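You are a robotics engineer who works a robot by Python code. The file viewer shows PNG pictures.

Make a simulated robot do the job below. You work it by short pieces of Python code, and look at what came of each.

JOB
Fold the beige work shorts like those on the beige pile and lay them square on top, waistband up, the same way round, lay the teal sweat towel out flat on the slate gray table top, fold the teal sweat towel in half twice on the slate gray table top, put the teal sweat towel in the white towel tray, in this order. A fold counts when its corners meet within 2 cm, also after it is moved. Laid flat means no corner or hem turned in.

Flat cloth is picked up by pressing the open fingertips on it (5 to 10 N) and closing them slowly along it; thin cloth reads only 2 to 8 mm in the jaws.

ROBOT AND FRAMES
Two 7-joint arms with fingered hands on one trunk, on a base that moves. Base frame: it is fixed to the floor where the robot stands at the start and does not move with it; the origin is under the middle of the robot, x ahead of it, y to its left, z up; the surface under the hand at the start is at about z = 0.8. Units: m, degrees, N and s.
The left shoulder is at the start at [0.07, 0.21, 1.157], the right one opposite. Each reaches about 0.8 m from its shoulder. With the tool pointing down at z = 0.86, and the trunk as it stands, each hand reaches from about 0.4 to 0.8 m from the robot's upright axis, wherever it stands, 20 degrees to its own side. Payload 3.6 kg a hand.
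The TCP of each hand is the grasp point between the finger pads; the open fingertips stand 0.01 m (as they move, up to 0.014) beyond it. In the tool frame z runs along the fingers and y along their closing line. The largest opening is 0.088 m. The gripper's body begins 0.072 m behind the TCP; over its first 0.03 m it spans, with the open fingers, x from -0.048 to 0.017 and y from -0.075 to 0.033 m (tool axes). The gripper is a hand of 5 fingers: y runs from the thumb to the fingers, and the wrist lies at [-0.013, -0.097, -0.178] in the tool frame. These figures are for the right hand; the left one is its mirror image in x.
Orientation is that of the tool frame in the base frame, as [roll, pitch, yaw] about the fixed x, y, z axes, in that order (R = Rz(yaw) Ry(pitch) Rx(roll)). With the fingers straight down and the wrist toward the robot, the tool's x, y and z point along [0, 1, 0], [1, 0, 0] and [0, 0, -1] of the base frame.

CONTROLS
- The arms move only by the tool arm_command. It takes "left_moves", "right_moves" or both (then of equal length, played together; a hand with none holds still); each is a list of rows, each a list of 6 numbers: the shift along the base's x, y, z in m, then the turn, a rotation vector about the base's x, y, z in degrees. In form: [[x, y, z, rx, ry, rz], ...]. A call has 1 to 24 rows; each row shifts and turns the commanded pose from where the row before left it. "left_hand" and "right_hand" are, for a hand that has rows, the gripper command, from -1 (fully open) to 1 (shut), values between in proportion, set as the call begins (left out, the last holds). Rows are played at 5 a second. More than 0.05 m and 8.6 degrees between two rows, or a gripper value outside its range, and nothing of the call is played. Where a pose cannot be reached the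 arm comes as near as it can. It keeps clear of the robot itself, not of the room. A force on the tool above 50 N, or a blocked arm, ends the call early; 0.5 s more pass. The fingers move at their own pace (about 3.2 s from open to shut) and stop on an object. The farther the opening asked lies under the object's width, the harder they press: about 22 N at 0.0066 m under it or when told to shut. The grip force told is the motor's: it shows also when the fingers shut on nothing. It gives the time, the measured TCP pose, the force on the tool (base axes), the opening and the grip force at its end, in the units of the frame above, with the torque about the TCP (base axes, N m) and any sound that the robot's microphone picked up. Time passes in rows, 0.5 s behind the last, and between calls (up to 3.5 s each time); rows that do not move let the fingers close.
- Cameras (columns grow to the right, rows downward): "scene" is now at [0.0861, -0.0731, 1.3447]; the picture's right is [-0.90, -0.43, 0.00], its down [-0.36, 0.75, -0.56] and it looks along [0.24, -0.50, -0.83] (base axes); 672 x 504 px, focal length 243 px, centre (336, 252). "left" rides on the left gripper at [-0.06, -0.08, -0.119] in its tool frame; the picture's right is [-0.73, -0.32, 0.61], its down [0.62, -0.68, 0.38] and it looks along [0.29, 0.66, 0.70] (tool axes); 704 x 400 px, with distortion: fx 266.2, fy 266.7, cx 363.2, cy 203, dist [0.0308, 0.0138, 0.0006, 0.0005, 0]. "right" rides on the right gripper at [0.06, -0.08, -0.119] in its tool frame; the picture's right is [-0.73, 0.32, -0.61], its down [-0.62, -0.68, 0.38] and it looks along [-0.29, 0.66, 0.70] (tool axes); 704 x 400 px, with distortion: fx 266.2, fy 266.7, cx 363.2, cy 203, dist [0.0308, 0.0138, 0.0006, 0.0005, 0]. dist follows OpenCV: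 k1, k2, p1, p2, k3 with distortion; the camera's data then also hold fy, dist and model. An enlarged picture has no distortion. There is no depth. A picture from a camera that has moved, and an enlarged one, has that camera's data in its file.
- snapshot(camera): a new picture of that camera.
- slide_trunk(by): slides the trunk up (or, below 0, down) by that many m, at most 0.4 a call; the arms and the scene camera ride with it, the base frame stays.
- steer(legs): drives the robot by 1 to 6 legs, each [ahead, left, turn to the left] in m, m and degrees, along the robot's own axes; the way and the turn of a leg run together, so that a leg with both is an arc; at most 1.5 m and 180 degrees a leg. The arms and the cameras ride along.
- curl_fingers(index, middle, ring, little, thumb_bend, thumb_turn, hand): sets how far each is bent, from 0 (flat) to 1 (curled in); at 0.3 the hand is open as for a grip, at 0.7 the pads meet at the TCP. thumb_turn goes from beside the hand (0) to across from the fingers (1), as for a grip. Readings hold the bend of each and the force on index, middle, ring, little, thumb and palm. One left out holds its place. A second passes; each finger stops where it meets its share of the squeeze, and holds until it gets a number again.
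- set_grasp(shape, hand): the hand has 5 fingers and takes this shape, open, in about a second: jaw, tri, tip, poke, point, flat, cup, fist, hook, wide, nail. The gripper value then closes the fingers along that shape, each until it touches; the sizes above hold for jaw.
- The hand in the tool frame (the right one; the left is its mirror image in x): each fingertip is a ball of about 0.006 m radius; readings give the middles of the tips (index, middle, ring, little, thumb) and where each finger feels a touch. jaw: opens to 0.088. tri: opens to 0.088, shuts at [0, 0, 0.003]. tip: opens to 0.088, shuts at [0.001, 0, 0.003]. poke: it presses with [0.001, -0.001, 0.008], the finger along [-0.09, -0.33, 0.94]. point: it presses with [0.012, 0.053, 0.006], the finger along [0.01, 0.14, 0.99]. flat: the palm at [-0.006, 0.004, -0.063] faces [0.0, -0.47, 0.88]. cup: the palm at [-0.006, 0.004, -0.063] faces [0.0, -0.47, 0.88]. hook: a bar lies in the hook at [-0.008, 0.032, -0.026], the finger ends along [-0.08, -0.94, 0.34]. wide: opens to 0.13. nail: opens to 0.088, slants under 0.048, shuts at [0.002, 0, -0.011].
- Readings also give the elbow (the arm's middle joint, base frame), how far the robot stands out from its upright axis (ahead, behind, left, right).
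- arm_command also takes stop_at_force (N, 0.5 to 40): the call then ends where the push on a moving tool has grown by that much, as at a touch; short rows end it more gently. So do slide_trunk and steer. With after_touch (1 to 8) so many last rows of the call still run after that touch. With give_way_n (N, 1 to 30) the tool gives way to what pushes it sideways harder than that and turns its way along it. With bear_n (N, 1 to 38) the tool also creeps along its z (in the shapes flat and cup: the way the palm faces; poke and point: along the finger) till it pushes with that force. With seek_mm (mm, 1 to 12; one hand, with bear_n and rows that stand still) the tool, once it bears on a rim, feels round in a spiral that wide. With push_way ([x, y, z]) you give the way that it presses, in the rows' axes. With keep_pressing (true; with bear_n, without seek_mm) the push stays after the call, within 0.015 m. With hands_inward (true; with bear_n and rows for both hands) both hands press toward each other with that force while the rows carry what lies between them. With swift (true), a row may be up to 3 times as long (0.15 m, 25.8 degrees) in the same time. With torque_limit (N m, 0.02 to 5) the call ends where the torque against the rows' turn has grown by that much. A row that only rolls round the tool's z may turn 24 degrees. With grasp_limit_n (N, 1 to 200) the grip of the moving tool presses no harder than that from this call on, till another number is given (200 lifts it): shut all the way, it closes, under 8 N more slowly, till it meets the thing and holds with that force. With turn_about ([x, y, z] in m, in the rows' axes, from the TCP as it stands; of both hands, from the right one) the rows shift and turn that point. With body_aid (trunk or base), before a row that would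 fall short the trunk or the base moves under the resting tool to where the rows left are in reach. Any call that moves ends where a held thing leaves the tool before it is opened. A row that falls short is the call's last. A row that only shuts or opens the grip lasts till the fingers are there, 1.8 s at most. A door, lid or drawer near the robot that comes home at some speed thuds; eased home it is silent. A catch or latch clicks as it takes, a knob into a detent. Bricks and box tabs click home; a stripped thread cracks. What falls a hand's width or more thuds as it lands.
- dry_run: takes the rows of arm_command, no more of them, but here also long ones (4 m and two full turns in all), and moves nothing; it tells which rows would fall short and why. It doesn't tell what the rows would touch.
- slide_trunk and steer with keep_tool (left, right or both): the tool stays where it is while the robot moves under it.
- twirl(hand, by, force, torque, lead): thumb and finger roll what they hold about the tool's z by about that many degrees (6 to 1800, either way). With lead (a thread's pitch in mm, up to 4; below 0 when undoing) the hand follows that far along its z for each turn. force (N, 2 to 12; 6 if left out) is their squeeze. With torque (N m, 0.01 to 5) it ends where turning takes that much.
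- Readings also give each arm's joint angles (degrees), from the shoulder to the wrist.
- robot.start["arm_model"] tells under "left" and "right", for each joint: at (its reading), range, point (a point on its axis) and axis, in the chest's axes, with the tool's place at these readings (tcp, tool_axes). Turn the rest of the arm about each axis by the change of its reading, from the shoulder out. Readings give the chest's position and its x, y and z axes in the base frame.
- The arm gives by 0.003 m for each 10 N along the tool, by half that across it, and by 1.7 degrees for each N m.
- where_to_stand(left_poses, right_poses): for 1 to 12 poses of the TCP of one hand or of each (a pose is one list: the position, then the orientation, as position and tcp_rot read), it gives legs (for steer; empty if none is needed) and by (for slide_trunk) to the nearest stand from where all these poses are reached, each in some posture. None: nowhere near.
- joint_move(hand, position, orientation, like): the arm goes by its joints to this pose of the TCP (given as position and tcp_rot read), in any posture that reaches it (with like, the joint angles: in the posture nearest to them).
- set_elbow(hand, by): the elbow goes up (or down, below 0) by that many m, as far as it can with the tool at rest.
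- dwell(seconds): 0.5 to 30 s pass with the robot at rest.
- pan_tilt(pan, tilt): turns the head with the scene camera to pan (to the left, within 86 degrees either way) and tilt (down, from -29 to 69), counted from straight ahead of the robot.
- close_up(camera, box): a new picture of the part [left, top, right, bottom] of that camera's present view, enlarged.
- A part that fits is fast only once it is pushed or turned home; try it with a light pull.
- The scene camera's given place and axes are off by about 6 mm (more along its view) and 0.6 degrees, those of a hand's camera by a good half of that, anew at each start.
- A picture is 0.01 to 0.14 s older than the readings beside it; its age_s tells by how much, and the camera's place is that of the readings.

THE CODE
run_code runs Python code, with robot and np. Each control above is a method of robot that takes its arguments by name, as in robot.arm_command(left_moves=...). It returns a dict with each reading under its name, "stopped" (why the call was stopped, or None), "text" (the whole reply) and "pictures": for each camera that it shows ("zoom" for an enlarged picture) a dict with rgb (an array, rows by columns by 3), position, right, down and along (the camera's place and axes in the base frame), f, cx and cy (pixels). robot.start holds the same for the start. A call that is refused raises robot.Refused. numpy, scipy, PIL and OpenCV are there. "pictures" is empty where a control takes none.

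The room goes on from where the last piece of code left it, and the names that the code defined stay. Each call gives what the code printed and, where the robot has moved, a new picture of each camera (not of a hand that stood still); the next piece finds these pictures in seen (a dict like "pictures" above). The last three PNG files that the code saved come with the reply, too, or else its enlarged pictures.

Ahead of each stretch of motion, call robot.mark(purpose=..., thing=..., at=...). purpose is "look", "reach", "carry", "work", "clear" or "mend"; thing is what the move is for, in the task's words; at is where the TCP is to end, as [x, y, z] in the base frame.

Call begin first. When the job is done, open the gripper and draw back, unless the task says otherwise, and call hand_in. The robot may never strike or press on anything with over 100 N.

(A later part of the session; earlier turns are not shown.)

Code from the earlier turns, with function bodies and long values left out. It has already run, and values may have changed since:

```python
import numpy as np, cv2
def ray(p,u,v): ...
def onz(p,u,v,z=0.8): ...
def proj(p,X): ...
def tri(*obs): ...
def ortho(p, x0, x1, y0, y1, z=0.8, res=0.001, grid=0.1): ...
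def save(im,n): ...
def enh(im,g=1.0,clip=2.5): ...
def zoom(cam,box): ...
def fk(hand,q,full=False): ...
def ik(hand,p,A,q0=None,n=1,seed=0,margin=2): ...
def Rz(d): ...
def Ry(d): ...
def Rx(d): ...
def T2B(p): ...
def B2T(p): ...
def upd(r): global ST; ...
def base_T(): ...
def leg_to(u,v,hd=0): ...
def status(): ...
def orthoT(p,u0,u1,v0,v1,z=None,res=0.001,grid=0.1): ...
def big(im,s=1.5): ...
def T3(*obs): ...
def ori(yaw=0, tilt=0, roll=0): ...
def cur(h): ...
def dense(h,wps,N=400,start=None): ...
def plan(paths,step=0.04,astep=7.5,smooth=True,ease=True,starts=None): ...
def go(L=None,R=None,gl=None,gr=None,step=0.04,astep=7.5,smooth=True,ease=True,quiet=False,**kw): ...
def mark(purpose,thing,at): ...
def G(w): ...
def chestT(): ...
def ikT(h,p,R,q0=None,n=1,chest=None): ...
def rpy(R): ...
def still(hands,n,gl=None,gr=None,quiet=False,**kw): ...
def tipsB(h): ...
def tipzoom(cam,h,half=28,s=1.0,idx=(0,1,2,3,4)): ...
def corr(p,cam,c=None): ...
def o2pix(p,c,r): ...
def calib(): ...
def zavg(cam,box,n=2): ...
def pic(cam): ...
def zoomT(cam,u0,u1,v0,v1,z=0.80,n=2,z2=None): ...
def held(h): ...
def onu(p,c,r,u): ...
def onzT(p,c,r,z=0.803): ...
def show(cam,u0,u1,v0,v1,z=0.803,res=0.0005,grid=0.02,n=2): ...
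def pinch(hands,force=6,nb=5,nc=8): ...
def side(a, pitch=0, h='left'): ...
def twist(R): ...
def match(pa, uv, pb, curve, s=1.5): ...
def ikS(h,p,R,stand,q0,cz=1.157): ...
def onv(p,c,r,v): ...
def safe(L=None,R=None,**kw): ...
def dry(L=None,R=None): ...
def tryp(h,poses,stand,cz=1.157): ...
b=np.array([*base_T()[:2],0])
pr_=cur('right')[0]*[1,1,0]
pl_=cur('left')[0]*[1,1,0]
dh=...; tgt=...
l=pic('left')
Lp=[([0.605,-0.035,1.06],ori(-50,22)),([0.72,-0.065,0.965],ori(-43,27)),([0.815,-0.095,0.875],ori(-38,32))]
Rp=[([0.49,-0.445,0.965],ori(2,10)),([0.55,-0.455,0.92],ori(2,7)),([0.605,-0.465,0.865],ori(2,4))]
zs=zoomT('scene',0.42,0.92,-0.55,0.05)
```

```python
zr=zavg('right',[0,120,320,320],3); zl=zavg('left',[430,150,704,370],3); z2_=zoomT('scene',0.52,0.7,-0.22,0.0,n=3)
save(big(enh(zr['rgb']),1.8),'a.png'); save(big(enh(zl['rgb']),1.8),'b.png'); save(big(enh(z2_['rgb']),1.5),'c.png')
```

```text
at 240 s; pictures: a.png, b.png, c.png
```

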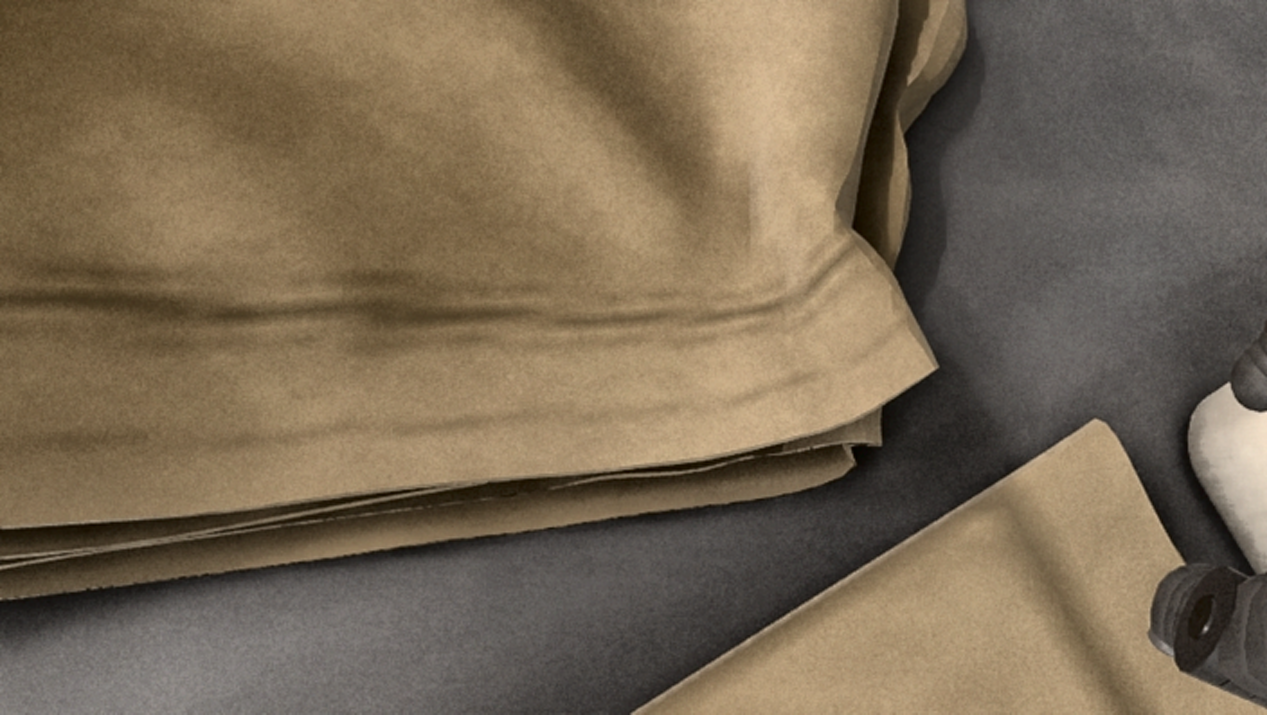

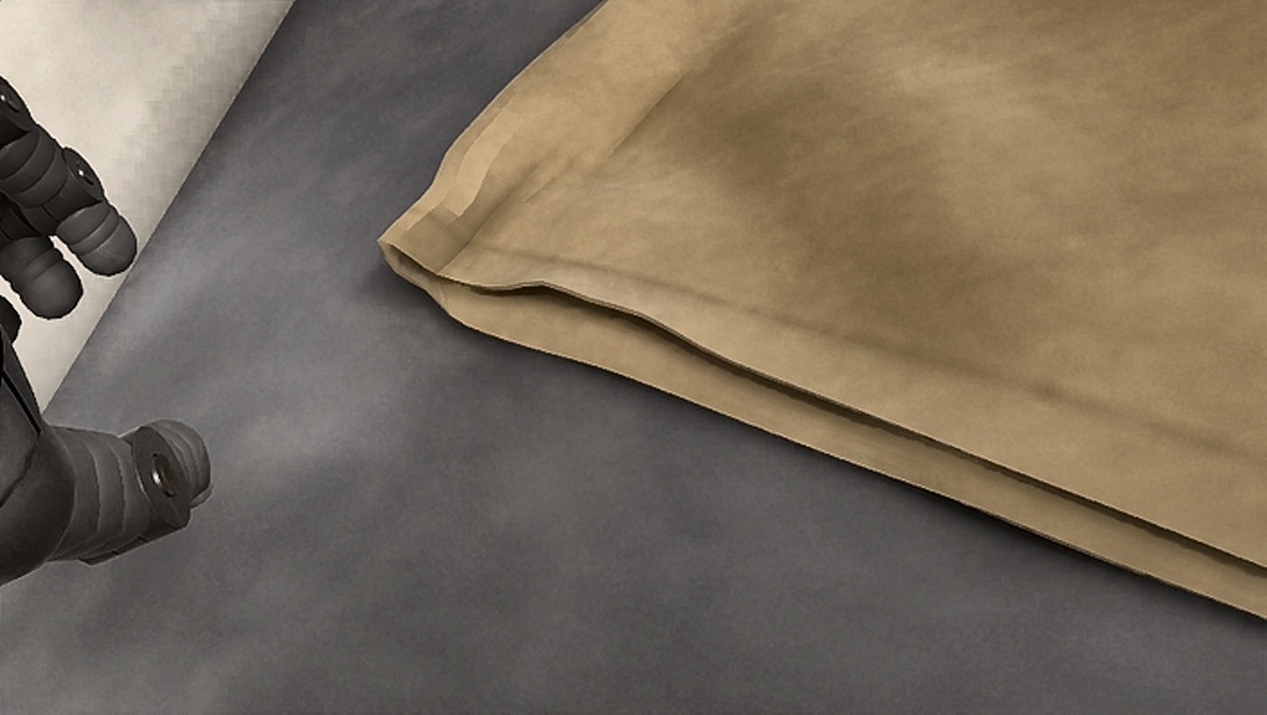

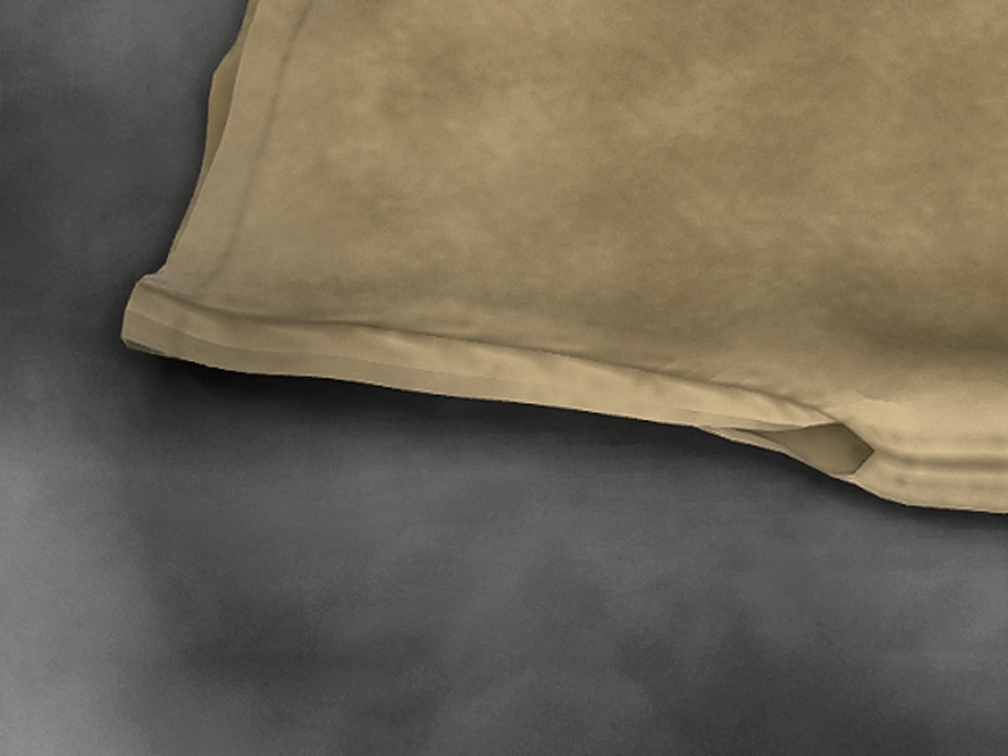

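```python
Lq=[([0.478,-0.44,0.815],ori(-105,-5)),([0.50,-0.37,1.02],ori(-90,0)),([0.60,-0.05,0.84],ori(-85,0))]
Rq=[([0.625,-0.49,0.815],ori(70,8)),([0.65,-0.42,1.02],ori(65,5)),([0.75,-0.10,0.84],ori(55,0))]
for st in [(0.10,-0.25,10),(0.12,-0.25,5),(0.12,-0.2,5),(0.12,-0.2,10),(0.12,-0.22,15),(0.13,-0.2,0)]:
    print(st,tryp('left',Lq,st),'|',tryp('right',Rq,st))
```

```text
(0.1, -0.25, 10) 0.0(j4 66 j6 53) 0.0(j4 92 j6 54) 0.0(j4 78 j6 59) | 0.0(j4 90 j6 -40) 0.0(j4 102 j6 -60) 0.0(j4 40 j6 -42)
(0.12, -0.25, 5) 0.0(j4 77 j6 35) 0.0(j4 102 j6 34) 0.0(j4 90 j6 45) | 0.0(j4 92 j6 -40) 0.0(j4 103 j6 -59) 0.0(j4 39 j6 -41)
(0.12, -0.2, 5) 0.0(j4 64 j6 53) 0.0(j4 93 j6 36) 0.0(j4 91 j6 41) | 0.0(j4 86 j6 -46) 0.0(j4 100 j6 -63) 0.0(j4 53 j6 -38)
(0.12, -0.2, 10) 1.3(j4 64 j6 57) 0.5(j4 87 j6 78) 0.0(j4 86 j6 73) | 0.0(j4 89 j6 -42) 0.0(j4 103 j6 -61) 0.0(j4 62 j6 -41)
(0.12, -0.22, 15) 1.9(j4 67 j6 58) 0.0(j4 87 j6 75) 0.0(j4 79 j6 72) | 0.0(j4 94 j6 -37) 0.0(j4 108 j6 -58) 0.0(j4 66 j6 -41)
(0.13, -0.2, 0) 0.0(j4 73 j6 42) 0.0(j4 100 j6 27) 0.0(j4 99 j6 35) | 0.0(j4 85 j6 -47) 0.0(j4 98 j6 -62) 0.0(j4 47 j6 -38)
at 240 s; pictures: none, as the robot has not moved
```

```python
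mark('reach','beige work shorts',[0.56,0.0,0.90])
r=upd(robot.steer(legs=[leg_to(0.12,-0.21,2)]))
Lp=[([0.70,0.10,0.94],ori(-45,30)),([0.60,0.01,0.895],ori(-62,42))]
Rp=[([0.72,-0.48,0.92],ori(55,6)),([0.635,-0.505,0.90],ori(68,8))]
r=safe(Lp,Rp,step=0.04,gl=G(0.04),gr=G(0.036))
save(big(enh(pic('left')['rgb']),1.8),'a.png')
```

```text
every row is in reach
["left joints allow a turn about the tool's z of: [260.0, -30.0]", "right joints allow a turn about the tool's z of: [110.0, -40.0]"]
t 244.7 base T [ 0.12  -0.208  1.944] chest z 1.1556 stopped None
  left T [0.5991 0.0097 0.8962] rot [137.9, 0.0, 11.6] F [-0.1, -2.2, 0.9] w 0.04 g 0.0 ff [0.0, 0.1, 0.1, 0.0, 0.0, 0.0] q [79.7, 70.9, -113.4, 100.9, 19.6, 34.5, 48.1]
  right T [ 0.6339 -0.5056  0.9009] rot [172.1, 0.0, 141.2] F [0.8, 0.2, 0.3] w 0.0355 g 0.0 ff [0.0, 0.0, 0.0, 0.0, 0.0, 0.1] q [64.7, 72.3, -74.5, 91.5, 121.6, -54.6, -62.9]
at 245 s; pictures: scene, right, left, a.png
```

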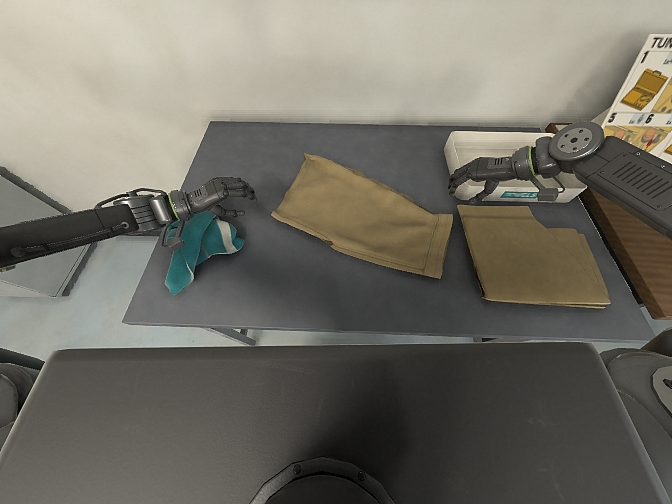

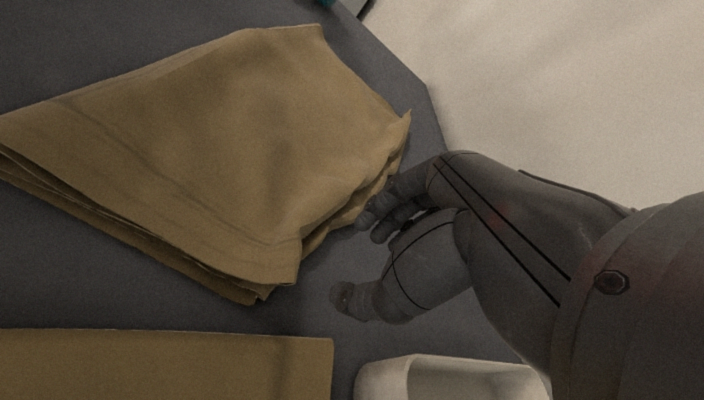

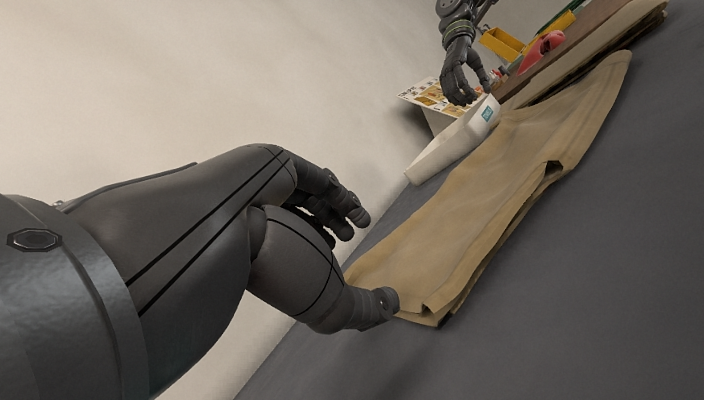

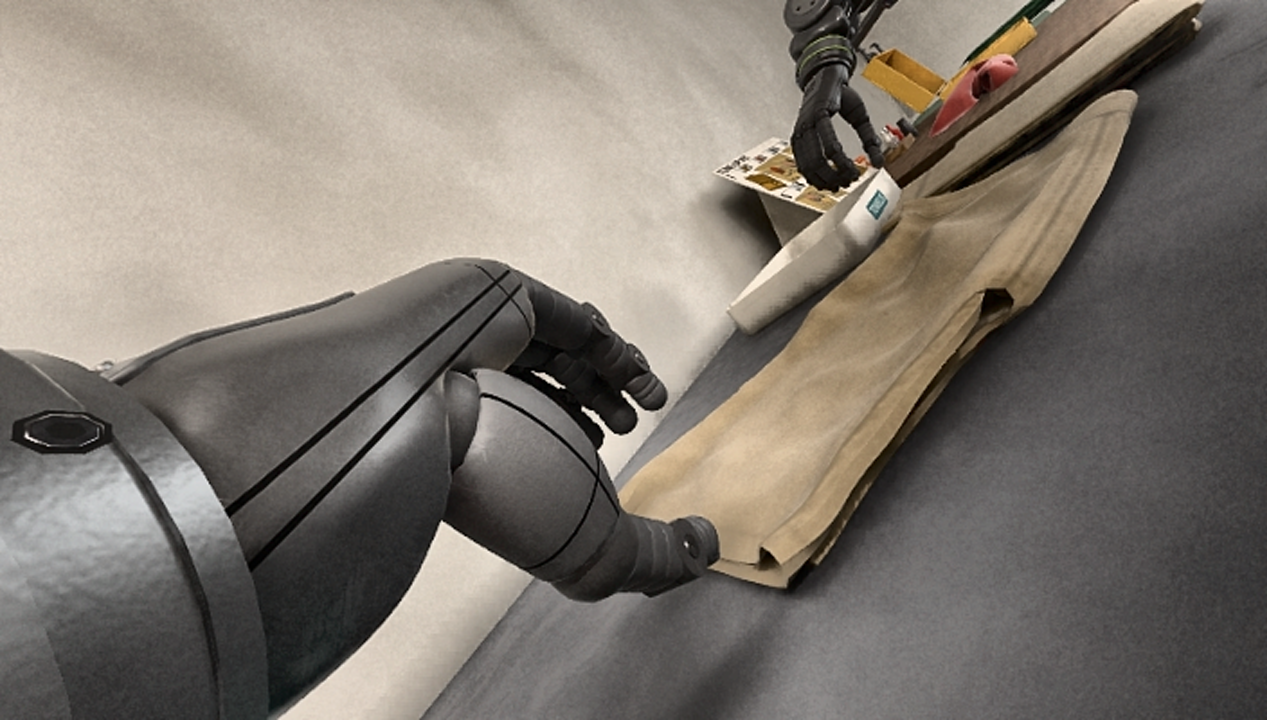

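```python
zl=zavg('left',[370,240,530,340],3); save(big(enh(zl['rgb']),1.8),'a.png')
zr=zavg('right',[0,110,340,330],3); save(big(enh(zr['rgb']),1.8),'b.png')
zs=zoomT('scene',0.42,0.92,-0.55,0.05); save(enh(orthoT(zs,0.42,0.92,-0.56,0.06,z=0.815,res=0.0007,grid=0.05)),'c.png')
```

```text
at 245 s; pictures: a.png, b.png, c.png
```

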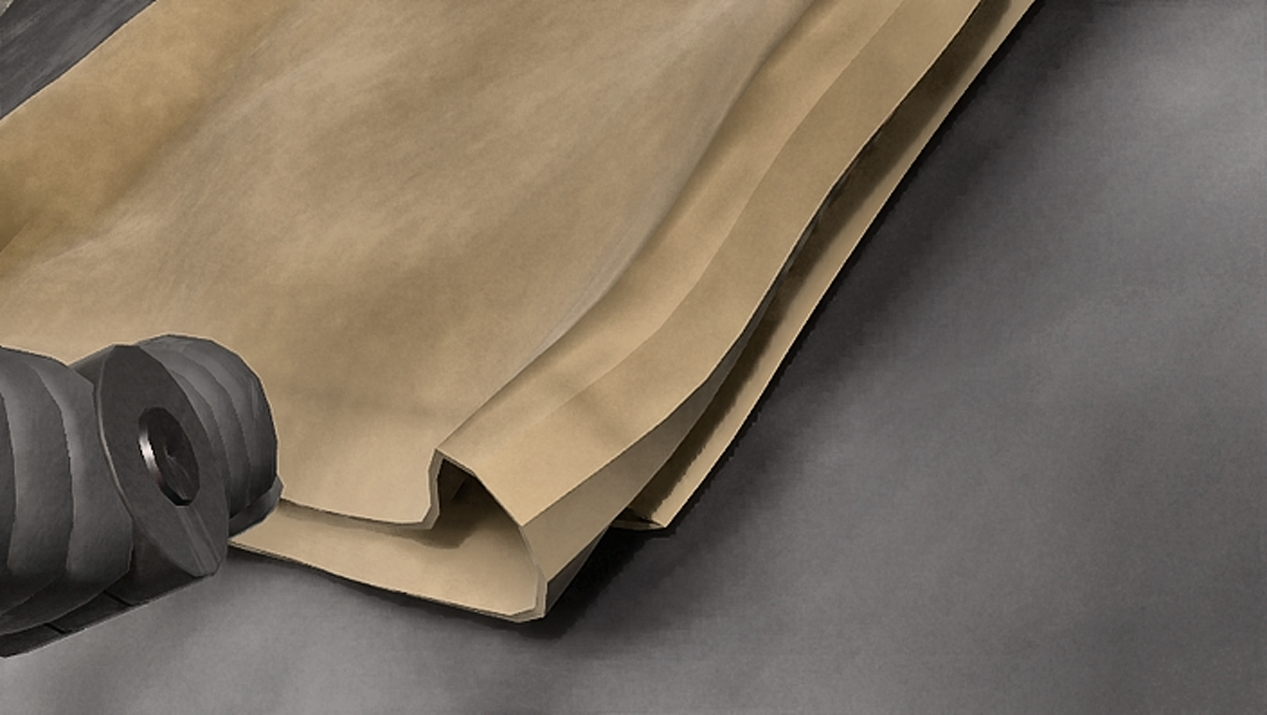

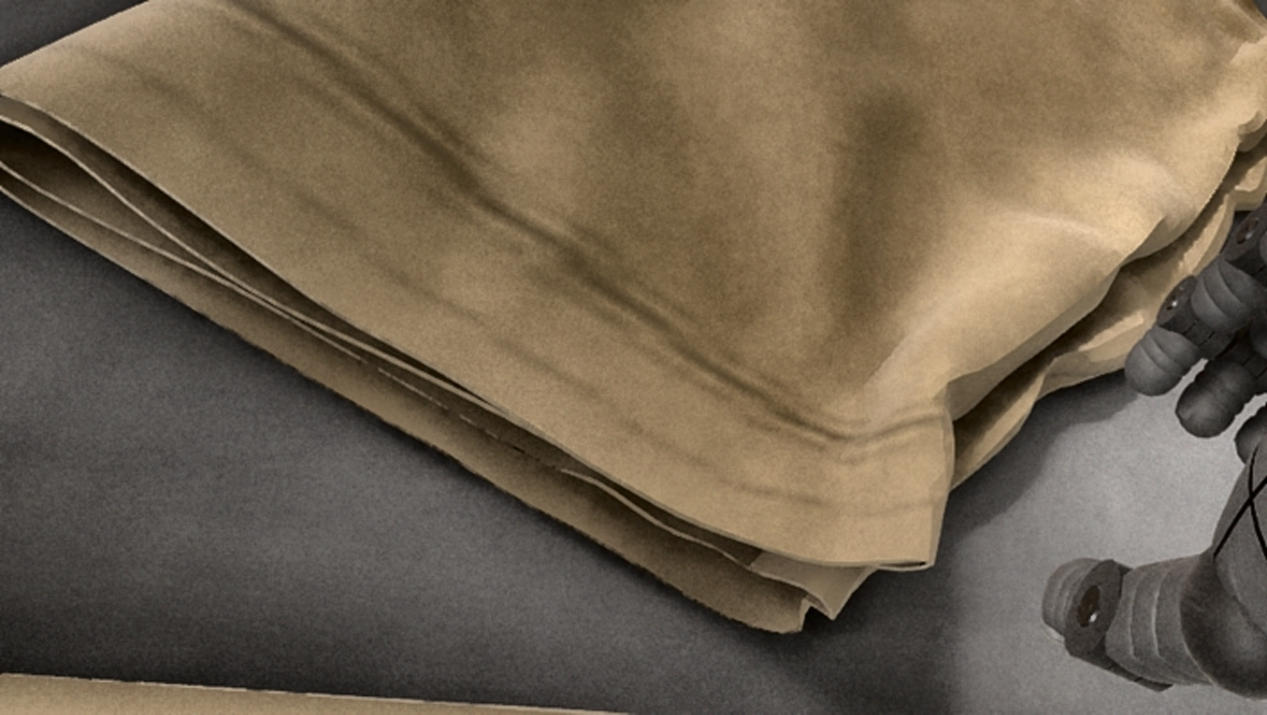

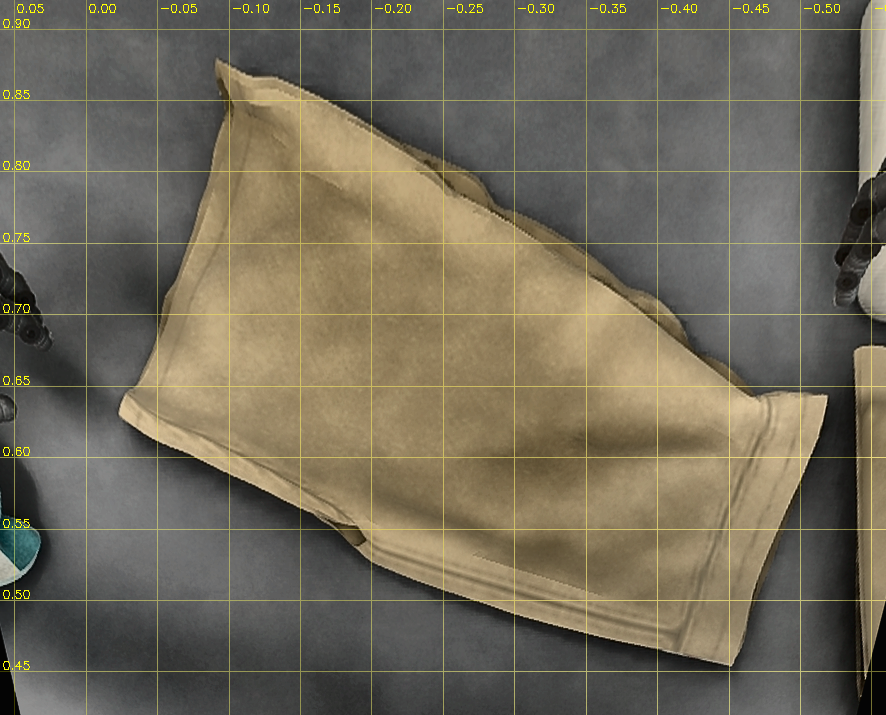

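```python
status()
def opix(p,c,r,u1,v1,res,z): return proj(p,T2B([u1-r*res,v1-c*res,z]))[0][0]
print('lower inner',onzT(zl,665/1.8,526/1.8,0.802),'lower edge further',onzT(zl,1035/1.8,2/1.8,0.802))
for z in (0.803,0.807,0.811): print('upper inner bottom',onzT(zl,538/1.8,619/1.8,z))
a=opix(zs,119,412,0.92,0.06,0.0007,0.815); print('upper inner tip',T3((zs,*a),(zl,525/1.8,526/1.8)))
a=opix(zs,127,391,0.92,0.06,0.0007,0.815); print('upper inseam end',T3((zs,*a),(zl,440/1.8,452/1.8)))
a=opix(zs,827,396,0.92,0.06,0.0007,0.815); print('upper waist corner',T3((zs,*a),(zr,933/1.8,567/1.8)))
print('lower waist corner',onzT(zr,833/1.8,617/1.8,0.807),onzT(zr,800/1.8,631/1.8,0.802),'bottom edge',onzT(zr,400/1.8,430/1.8,0.802),onzT(zr,2/1.8,192/1.8,0.803))
```

```text
t 244.7 base T [ 0.12  -0.208  1.944] chest z 1.1556 stopped None
  left T [0.5991 0.0097 0.8962] rot [137.9, 0.0, 11.6] F [-0.1, -2.2, 0.9] w 0.04 g 0.0 ff [0.0, 0.1, 0.1, 0.0, 0.0, 0.0] q [79.7, 70.9, -113.4, 100.9, 19.6, 34.5, 48.1]
  right T [ 0.6339 -0.5056  0.9009] rot [172.1, 0.0, 141.2] F [0.8, 0.2, 0.3] w 0.0355 g 0.0 ff [0.0, 0.0, 0.0, 0.0, 0.0, 0.1] q [64.7, 72.3, -74.5, 91.5, 121.6, -54.6, -62.9]
lower inner [ 0.6273 -0.0377  0.802 ] lower edge further [ 0.5931 -0.1135  0.802 ]
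upper inner bottom [ 0.6406 -0.0263  0.803 ]
upper inner bottom [ 0.6355 -0.0223  0.807 ]
upper inner bottom [ 0.6305 -0.0183  0.811 ]
upper inner tip (array([ 0.6294, -0.0243,  0.8176]), array([0.0003, 0.0003]))
upper inseam end (array([ 0.6401, -0.0316,  0.8231]), array([0.0001, 0.0001]))
upper waist corner (array([ 0.6259, -0.5057,  0.838 ]), array([0.0005, 0.0005]))
lower waist corner [ 0.6182 -0.5095  0.807 ] [ 0.613  -0.5122  0.802 ] bottom edge [ 0.5287 -0.4854  0.802 ] [ 0.4641 -0.4596  0.803 ]
at 245 s; pictures: none, as the robot has not moved
```

```python
f_=np.array([0.946,-0.325,0]); s_=np.array([0.325,0.946,0]); up=np.array([0,0,1.])
eL=np.array([0.477,-0.4635,0]); eR=np.array([0.592,-0.503,0])
cL=eL+0.011*s_; cR=eR+0.011*s_
RL=ori(-109,-7); RR=ori(71,8)
Lp=[([0.53,-0.22,0.915],ori(-88,15)),(cL+up*0.875,RL),(cL+up*0.820,RL)]
Rp=[([0.615,-0.50,0.89],ori(70,8)),(cR+up*0.872,RR),(cR+up*0.820,RR)]
mark('reach','beige work shorts',cL+up*0.815)
r=safe(Lp,Rp,gl=G(0.038),gr=G(0.038),step=0.03,quiet=True)
r=still('lr',6,bear_n=7)
zl=zavg('left',[280,160,520,360]); zr=zavg('right',[220,160,460,360]); save(np.vstack([enh(zl['rgb']),enh(zr['rgb'])]),'b.png')
```

```text
every row is in reach
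["left joints allow a turn about the tool's z of: [10.0, -10.0]", "right joints allow a turn about the tool's z of: [20.0, -120.0]"]
["left joints allow a turn about the tool's z of: [10.0, -10.0]", "right joints allow a turn about the tool's z of: [20.0, -120.0]"]
t 252.3 base T [ 0.12  -0.208  1.944] chest z 1.1562 stopped None
  left T [ 0.4802 -0.4534  0.8127] rot [-173.4, 0.2, -36.0] F [-0.9, -0.3, 6.8] w 0.0366 g 0.0 ff [3.5, 1.2, 0.1, 0.0, 0.1, 0.0] q [64.0, -16.6, -89.8, 65.3, -99.6, 60.3, 146.6]
  right T [ 0.5952 -0.4922  0.8135] rot [172.1, 0.1, 144.4] F [0.5, -0.4, 8.8] w 0.0374 g 0.2 ff [0.0, 0.1, 0.0, 0.0, 7.5, 0.0] q [55.9, 71.8, -80.1, 93.3, 124.6, -44.1, -74.1]
at 252 s; pictures: scene, right, left, b.png
```

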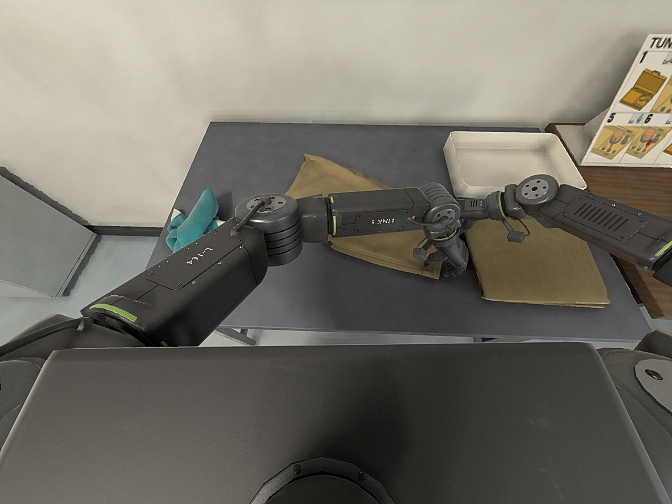

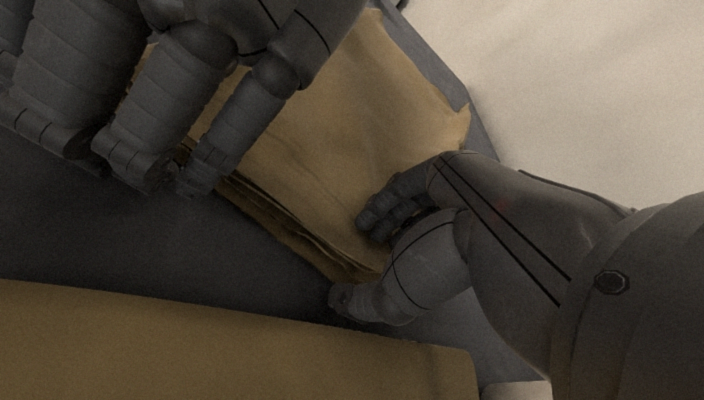

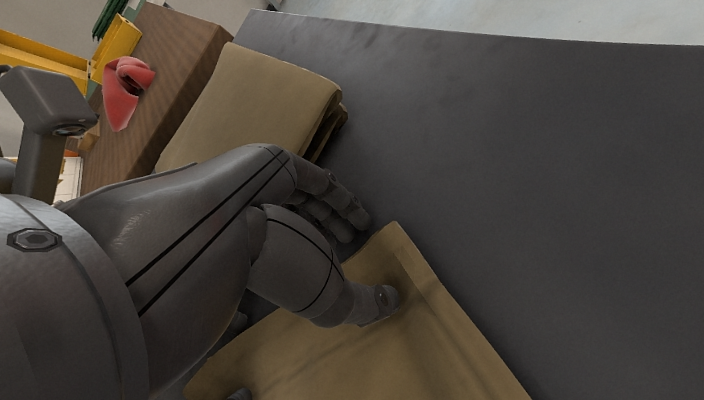

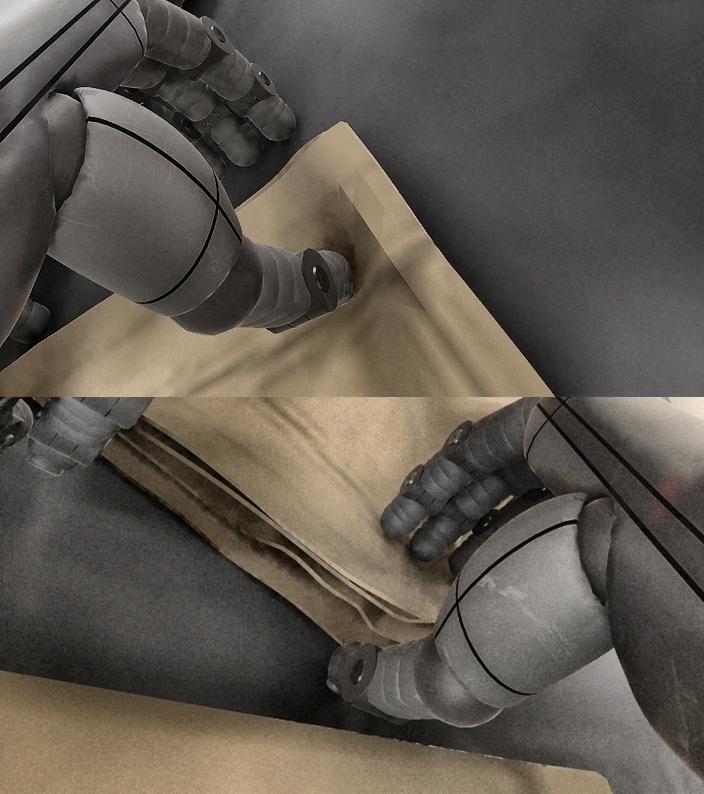

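```python
mark('work','beige work shorts',cL+up*0.813)
r=still('lr',8,gl=1,gr=1,bear_n=7); print(held('left'),held('right'))
zl=zavg('left',[280,160,520,360]); zr=zavg('right',[220,160,460,360]); save(big(np.vstack([enh(zl['rgb']),enh(zr['rgb'])]),1.3),'b.png')
```

```text
["left joints allow a turn about the tool's z of: [10.0, -10.0]", "right joints allow a turn about the tool's z of: [20.0, -120.0]"]
t 256.0 base T [ 0.12  -0.208  1.944] chest z 1.1562 stopped None
  left T [ 0.4807 -0.453   0.8117] rot [-173.0, 0.1, -36.0] F [-0.4, -0.7, 6.8] w 0.0 g 22.3 ff [0.0, 0.0, 0.0, 0.1, 0.0, 0.0] q [64.1, -16.8, -90.0, 65.0, -99.7, 60.5, 146.6]
  right T [ 0.595  -0.4905  0.8144] rot [171.6, 0.1, 144.5] F [0.4, 2.5, 7.7] w 0.0015 g 21.9 ff [0.0, 0.1, 0.0, 0.1, 0.1, 0.1] q [55.6, 71.9, -79.8, 93.3, 125.3, -44.1, -74.6]
gap 0.0119/0.0108 grip 22.3 gap 0.0159/0.0177 grip 21.9
at 256 s; pictures: scene, right, left, b.png
```

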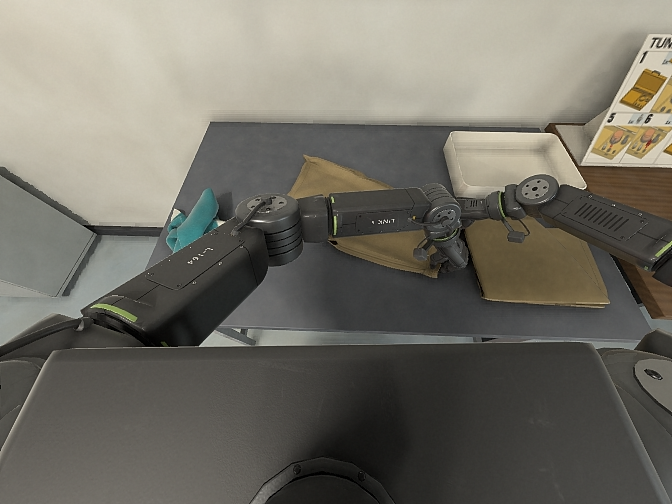

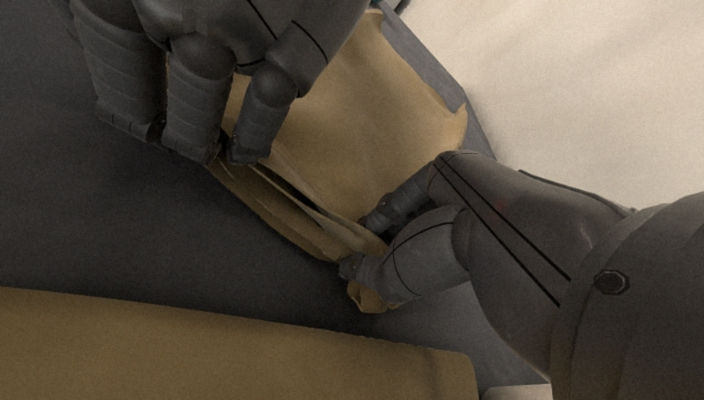

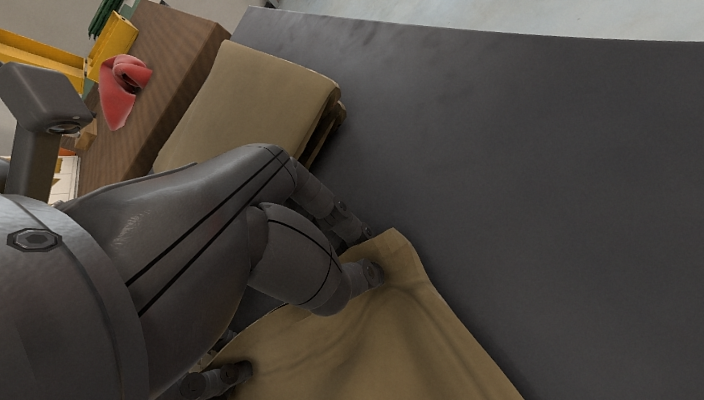

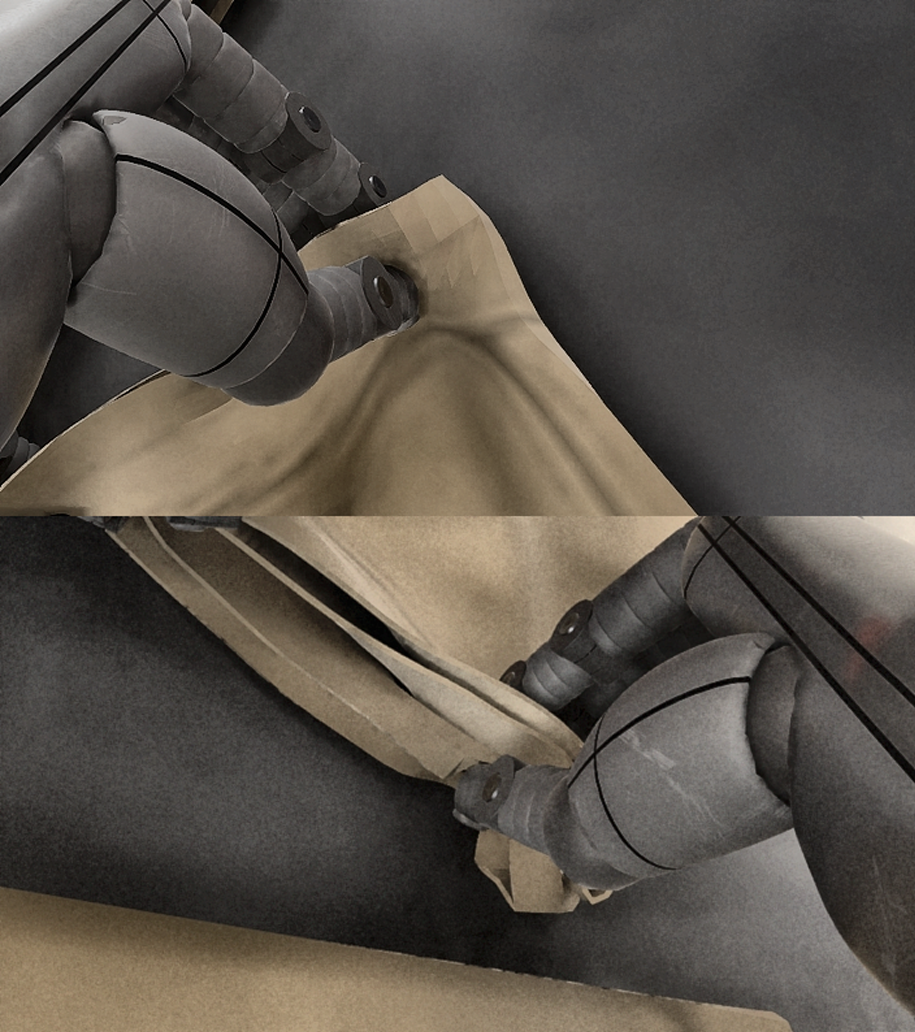

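```python
pL=cur('left')[0]; pR=cur('right')[0]
mark('work','beige work shorts',pL+up*0.04)
r=safe([pL+up*0.04+s_*0.004],[pR+up*0.04+s_*0.004],step=0.015); print(held('left'),held('right'))
zl=zavg('left',[260,150,540,390]); zr=zavg('right',[140,130,460,380]); save(big(np.vstack([enh(zl['rgb']),enh(zr['rgb'])]),1.3),'b.png')
```

```text
every row is in reach
["left joints allow a turn about the tool's z of: [20.0, -10.0]", "right joints allow a turn about the tool's z of: [30.0, -100.0]"]
t 258.0 base T [ 0.12  -0.208  1.944] chest z 1.156 stopped None
  left T [ 0.4824 -0.4483  0.8484] rot [-173.1, 0.2, -36.0] F [0.0, 0.0, -0.4] w 0.0 g 22.0 ff [0.1, 0.0, 0.0, 0.1, 0.0, 0.1] q [67.8, -14.9, -87.7, 70.5, -98.6, 63.5, 150.3]
  right T [ 0.5968 -0.4872  0.8512] rot [171.8, 0.0, 144.4] F [0.1, 1.1, -0.5] w 0.0 g 21.9 ff [0.0, 0.0, 0.0, 0.0, 0.0, 0.0] q [59.1, 74.3, -78.2, 97.8, 122.4, -46.8, -68.0]
gap 0.0102/0.0100 grip 22.0 gap 0.0156/0.0169 grip 21.9
at 258 s; pictures: scene, right, left, b.png
```

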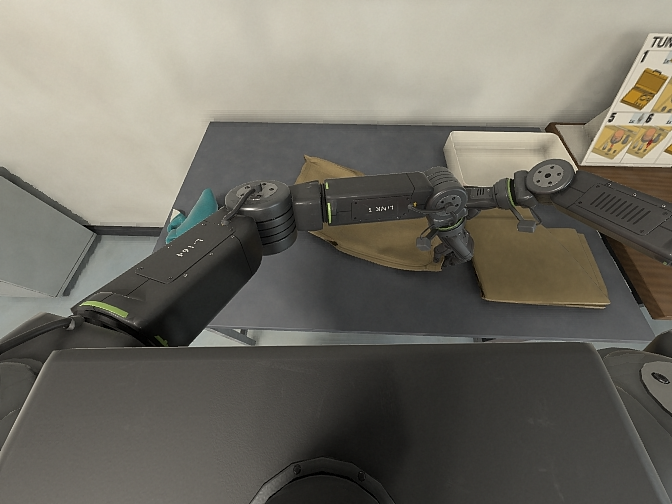

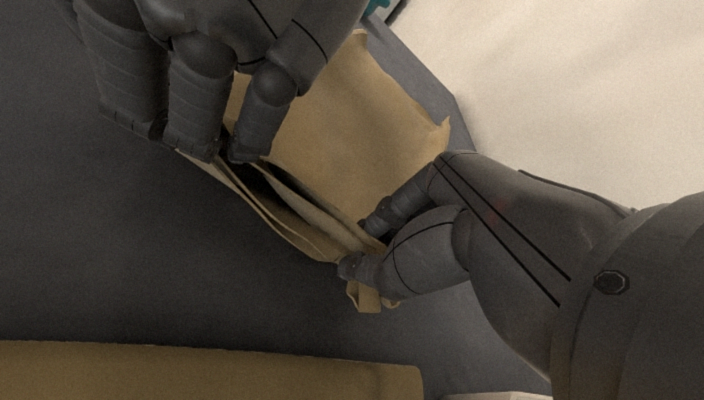

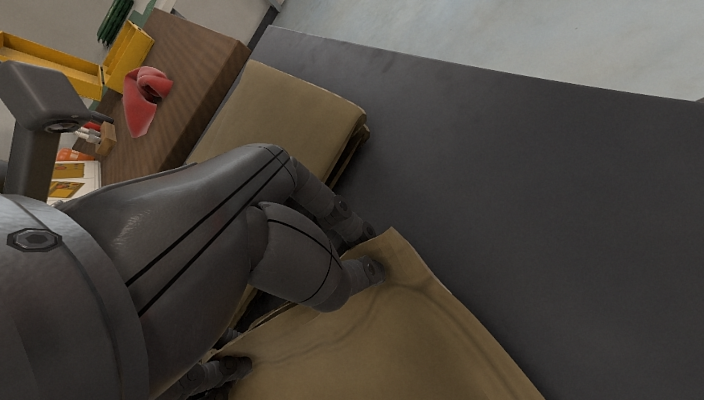

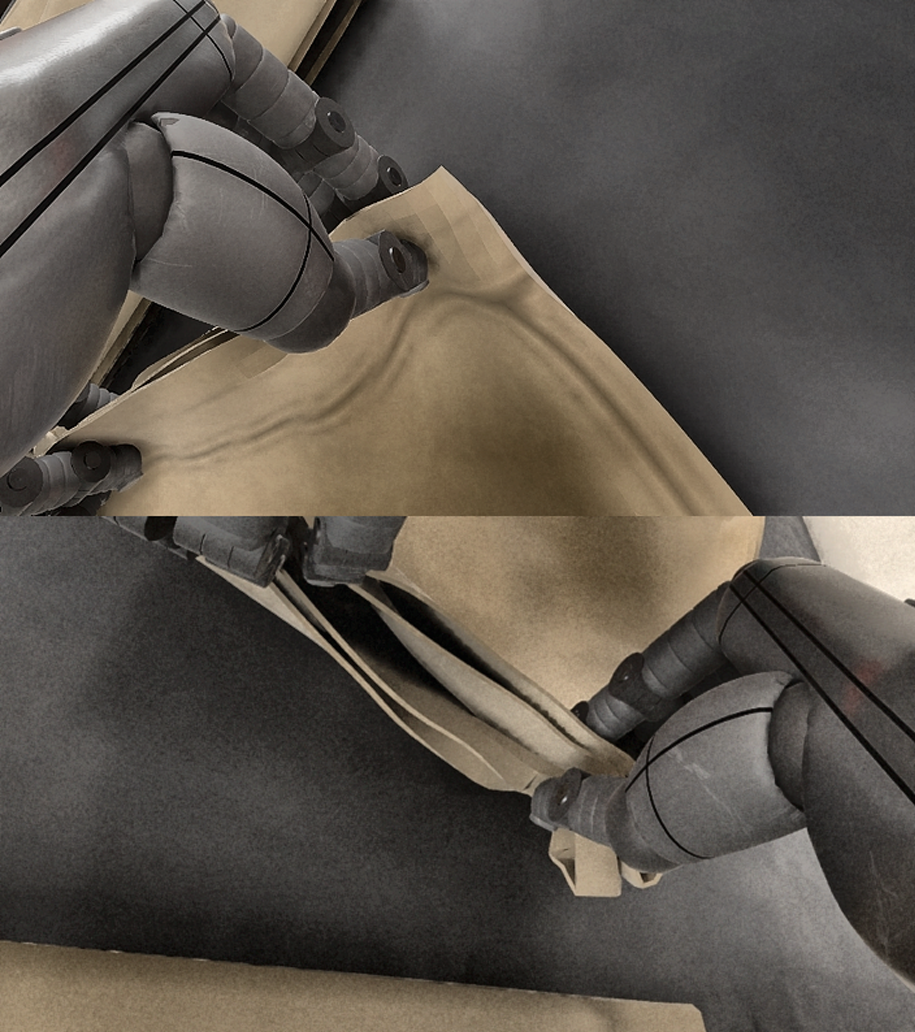

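```python
def sp(c,s,z): return np.array([*(c+s*s_)[:2],z])
Lp=[(sp(eL,0.05,0.94),ori(-104,-3)),(sp(eL,0.12,1.01),ori(-98,0)),(sp(eL,0.22,1.035),ori(-95,3))]
Rp=[(sp(eR,0.05,0.94),ori(68,6)),(sp(eR,0.12,1.01),ori(66,4)),(sp(eR,0.22,1.035),ori(63,0))]
mark('work','beige work shorts',Lp[-1][0])
r=safe(Lp,Rp,step=0.03); print(held('left'),held('right'))
zs=zoomT('scene',0.42,0.92,-0.5,0.05,z2=1.0); save(big(enh(zs['rgb']),1.8),'a.png'); save(enh(orthoT(zs,0.42,0.92,-0.56,0.06,z=0.812,res=0.0007,grid=0.05)),'b.png')
```

```text
every row is in reach
["left joints allow a turn about the tool's z of: [60.0, -10.0]", "right joints allow a turn about the tool's z of: [70.0, -50.0]"]
t 260.8 base T [ 0.12  -0.208  1.944] chest z 1.1571 stopped None
  left T [ 0.5484 -0.2545  1.0353] rot [177.1, 0.0, -22.0] F [1.2, -2.2, -0.2] w 0.0 g 22.1 ff [0.1, 0.0, 0.1, 0.0, 0.1, 0.0] q [86.8, 25.3, -76.7, 103.4, -76.5, 64.6, 158.8]
  right T [ 0.6632 -0.2941  1.0356] rot [-179.7, 0.1, 136.1] F [-1.2, 1.5, -0.7] w 0.0 g 21.7 ff [0.0, 0.0, 0.0, 0.1, 0.0, 0.1] q [88.2, 44.6, -77.1, 98.6, 94.9, -65.3, -7.6]
gap 0.0088/0.0086 grip 22.1 gap 0.0154/0.0160 grip 21.7
at 261 s; pictures: scene, right, left, a.png, b.png
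```

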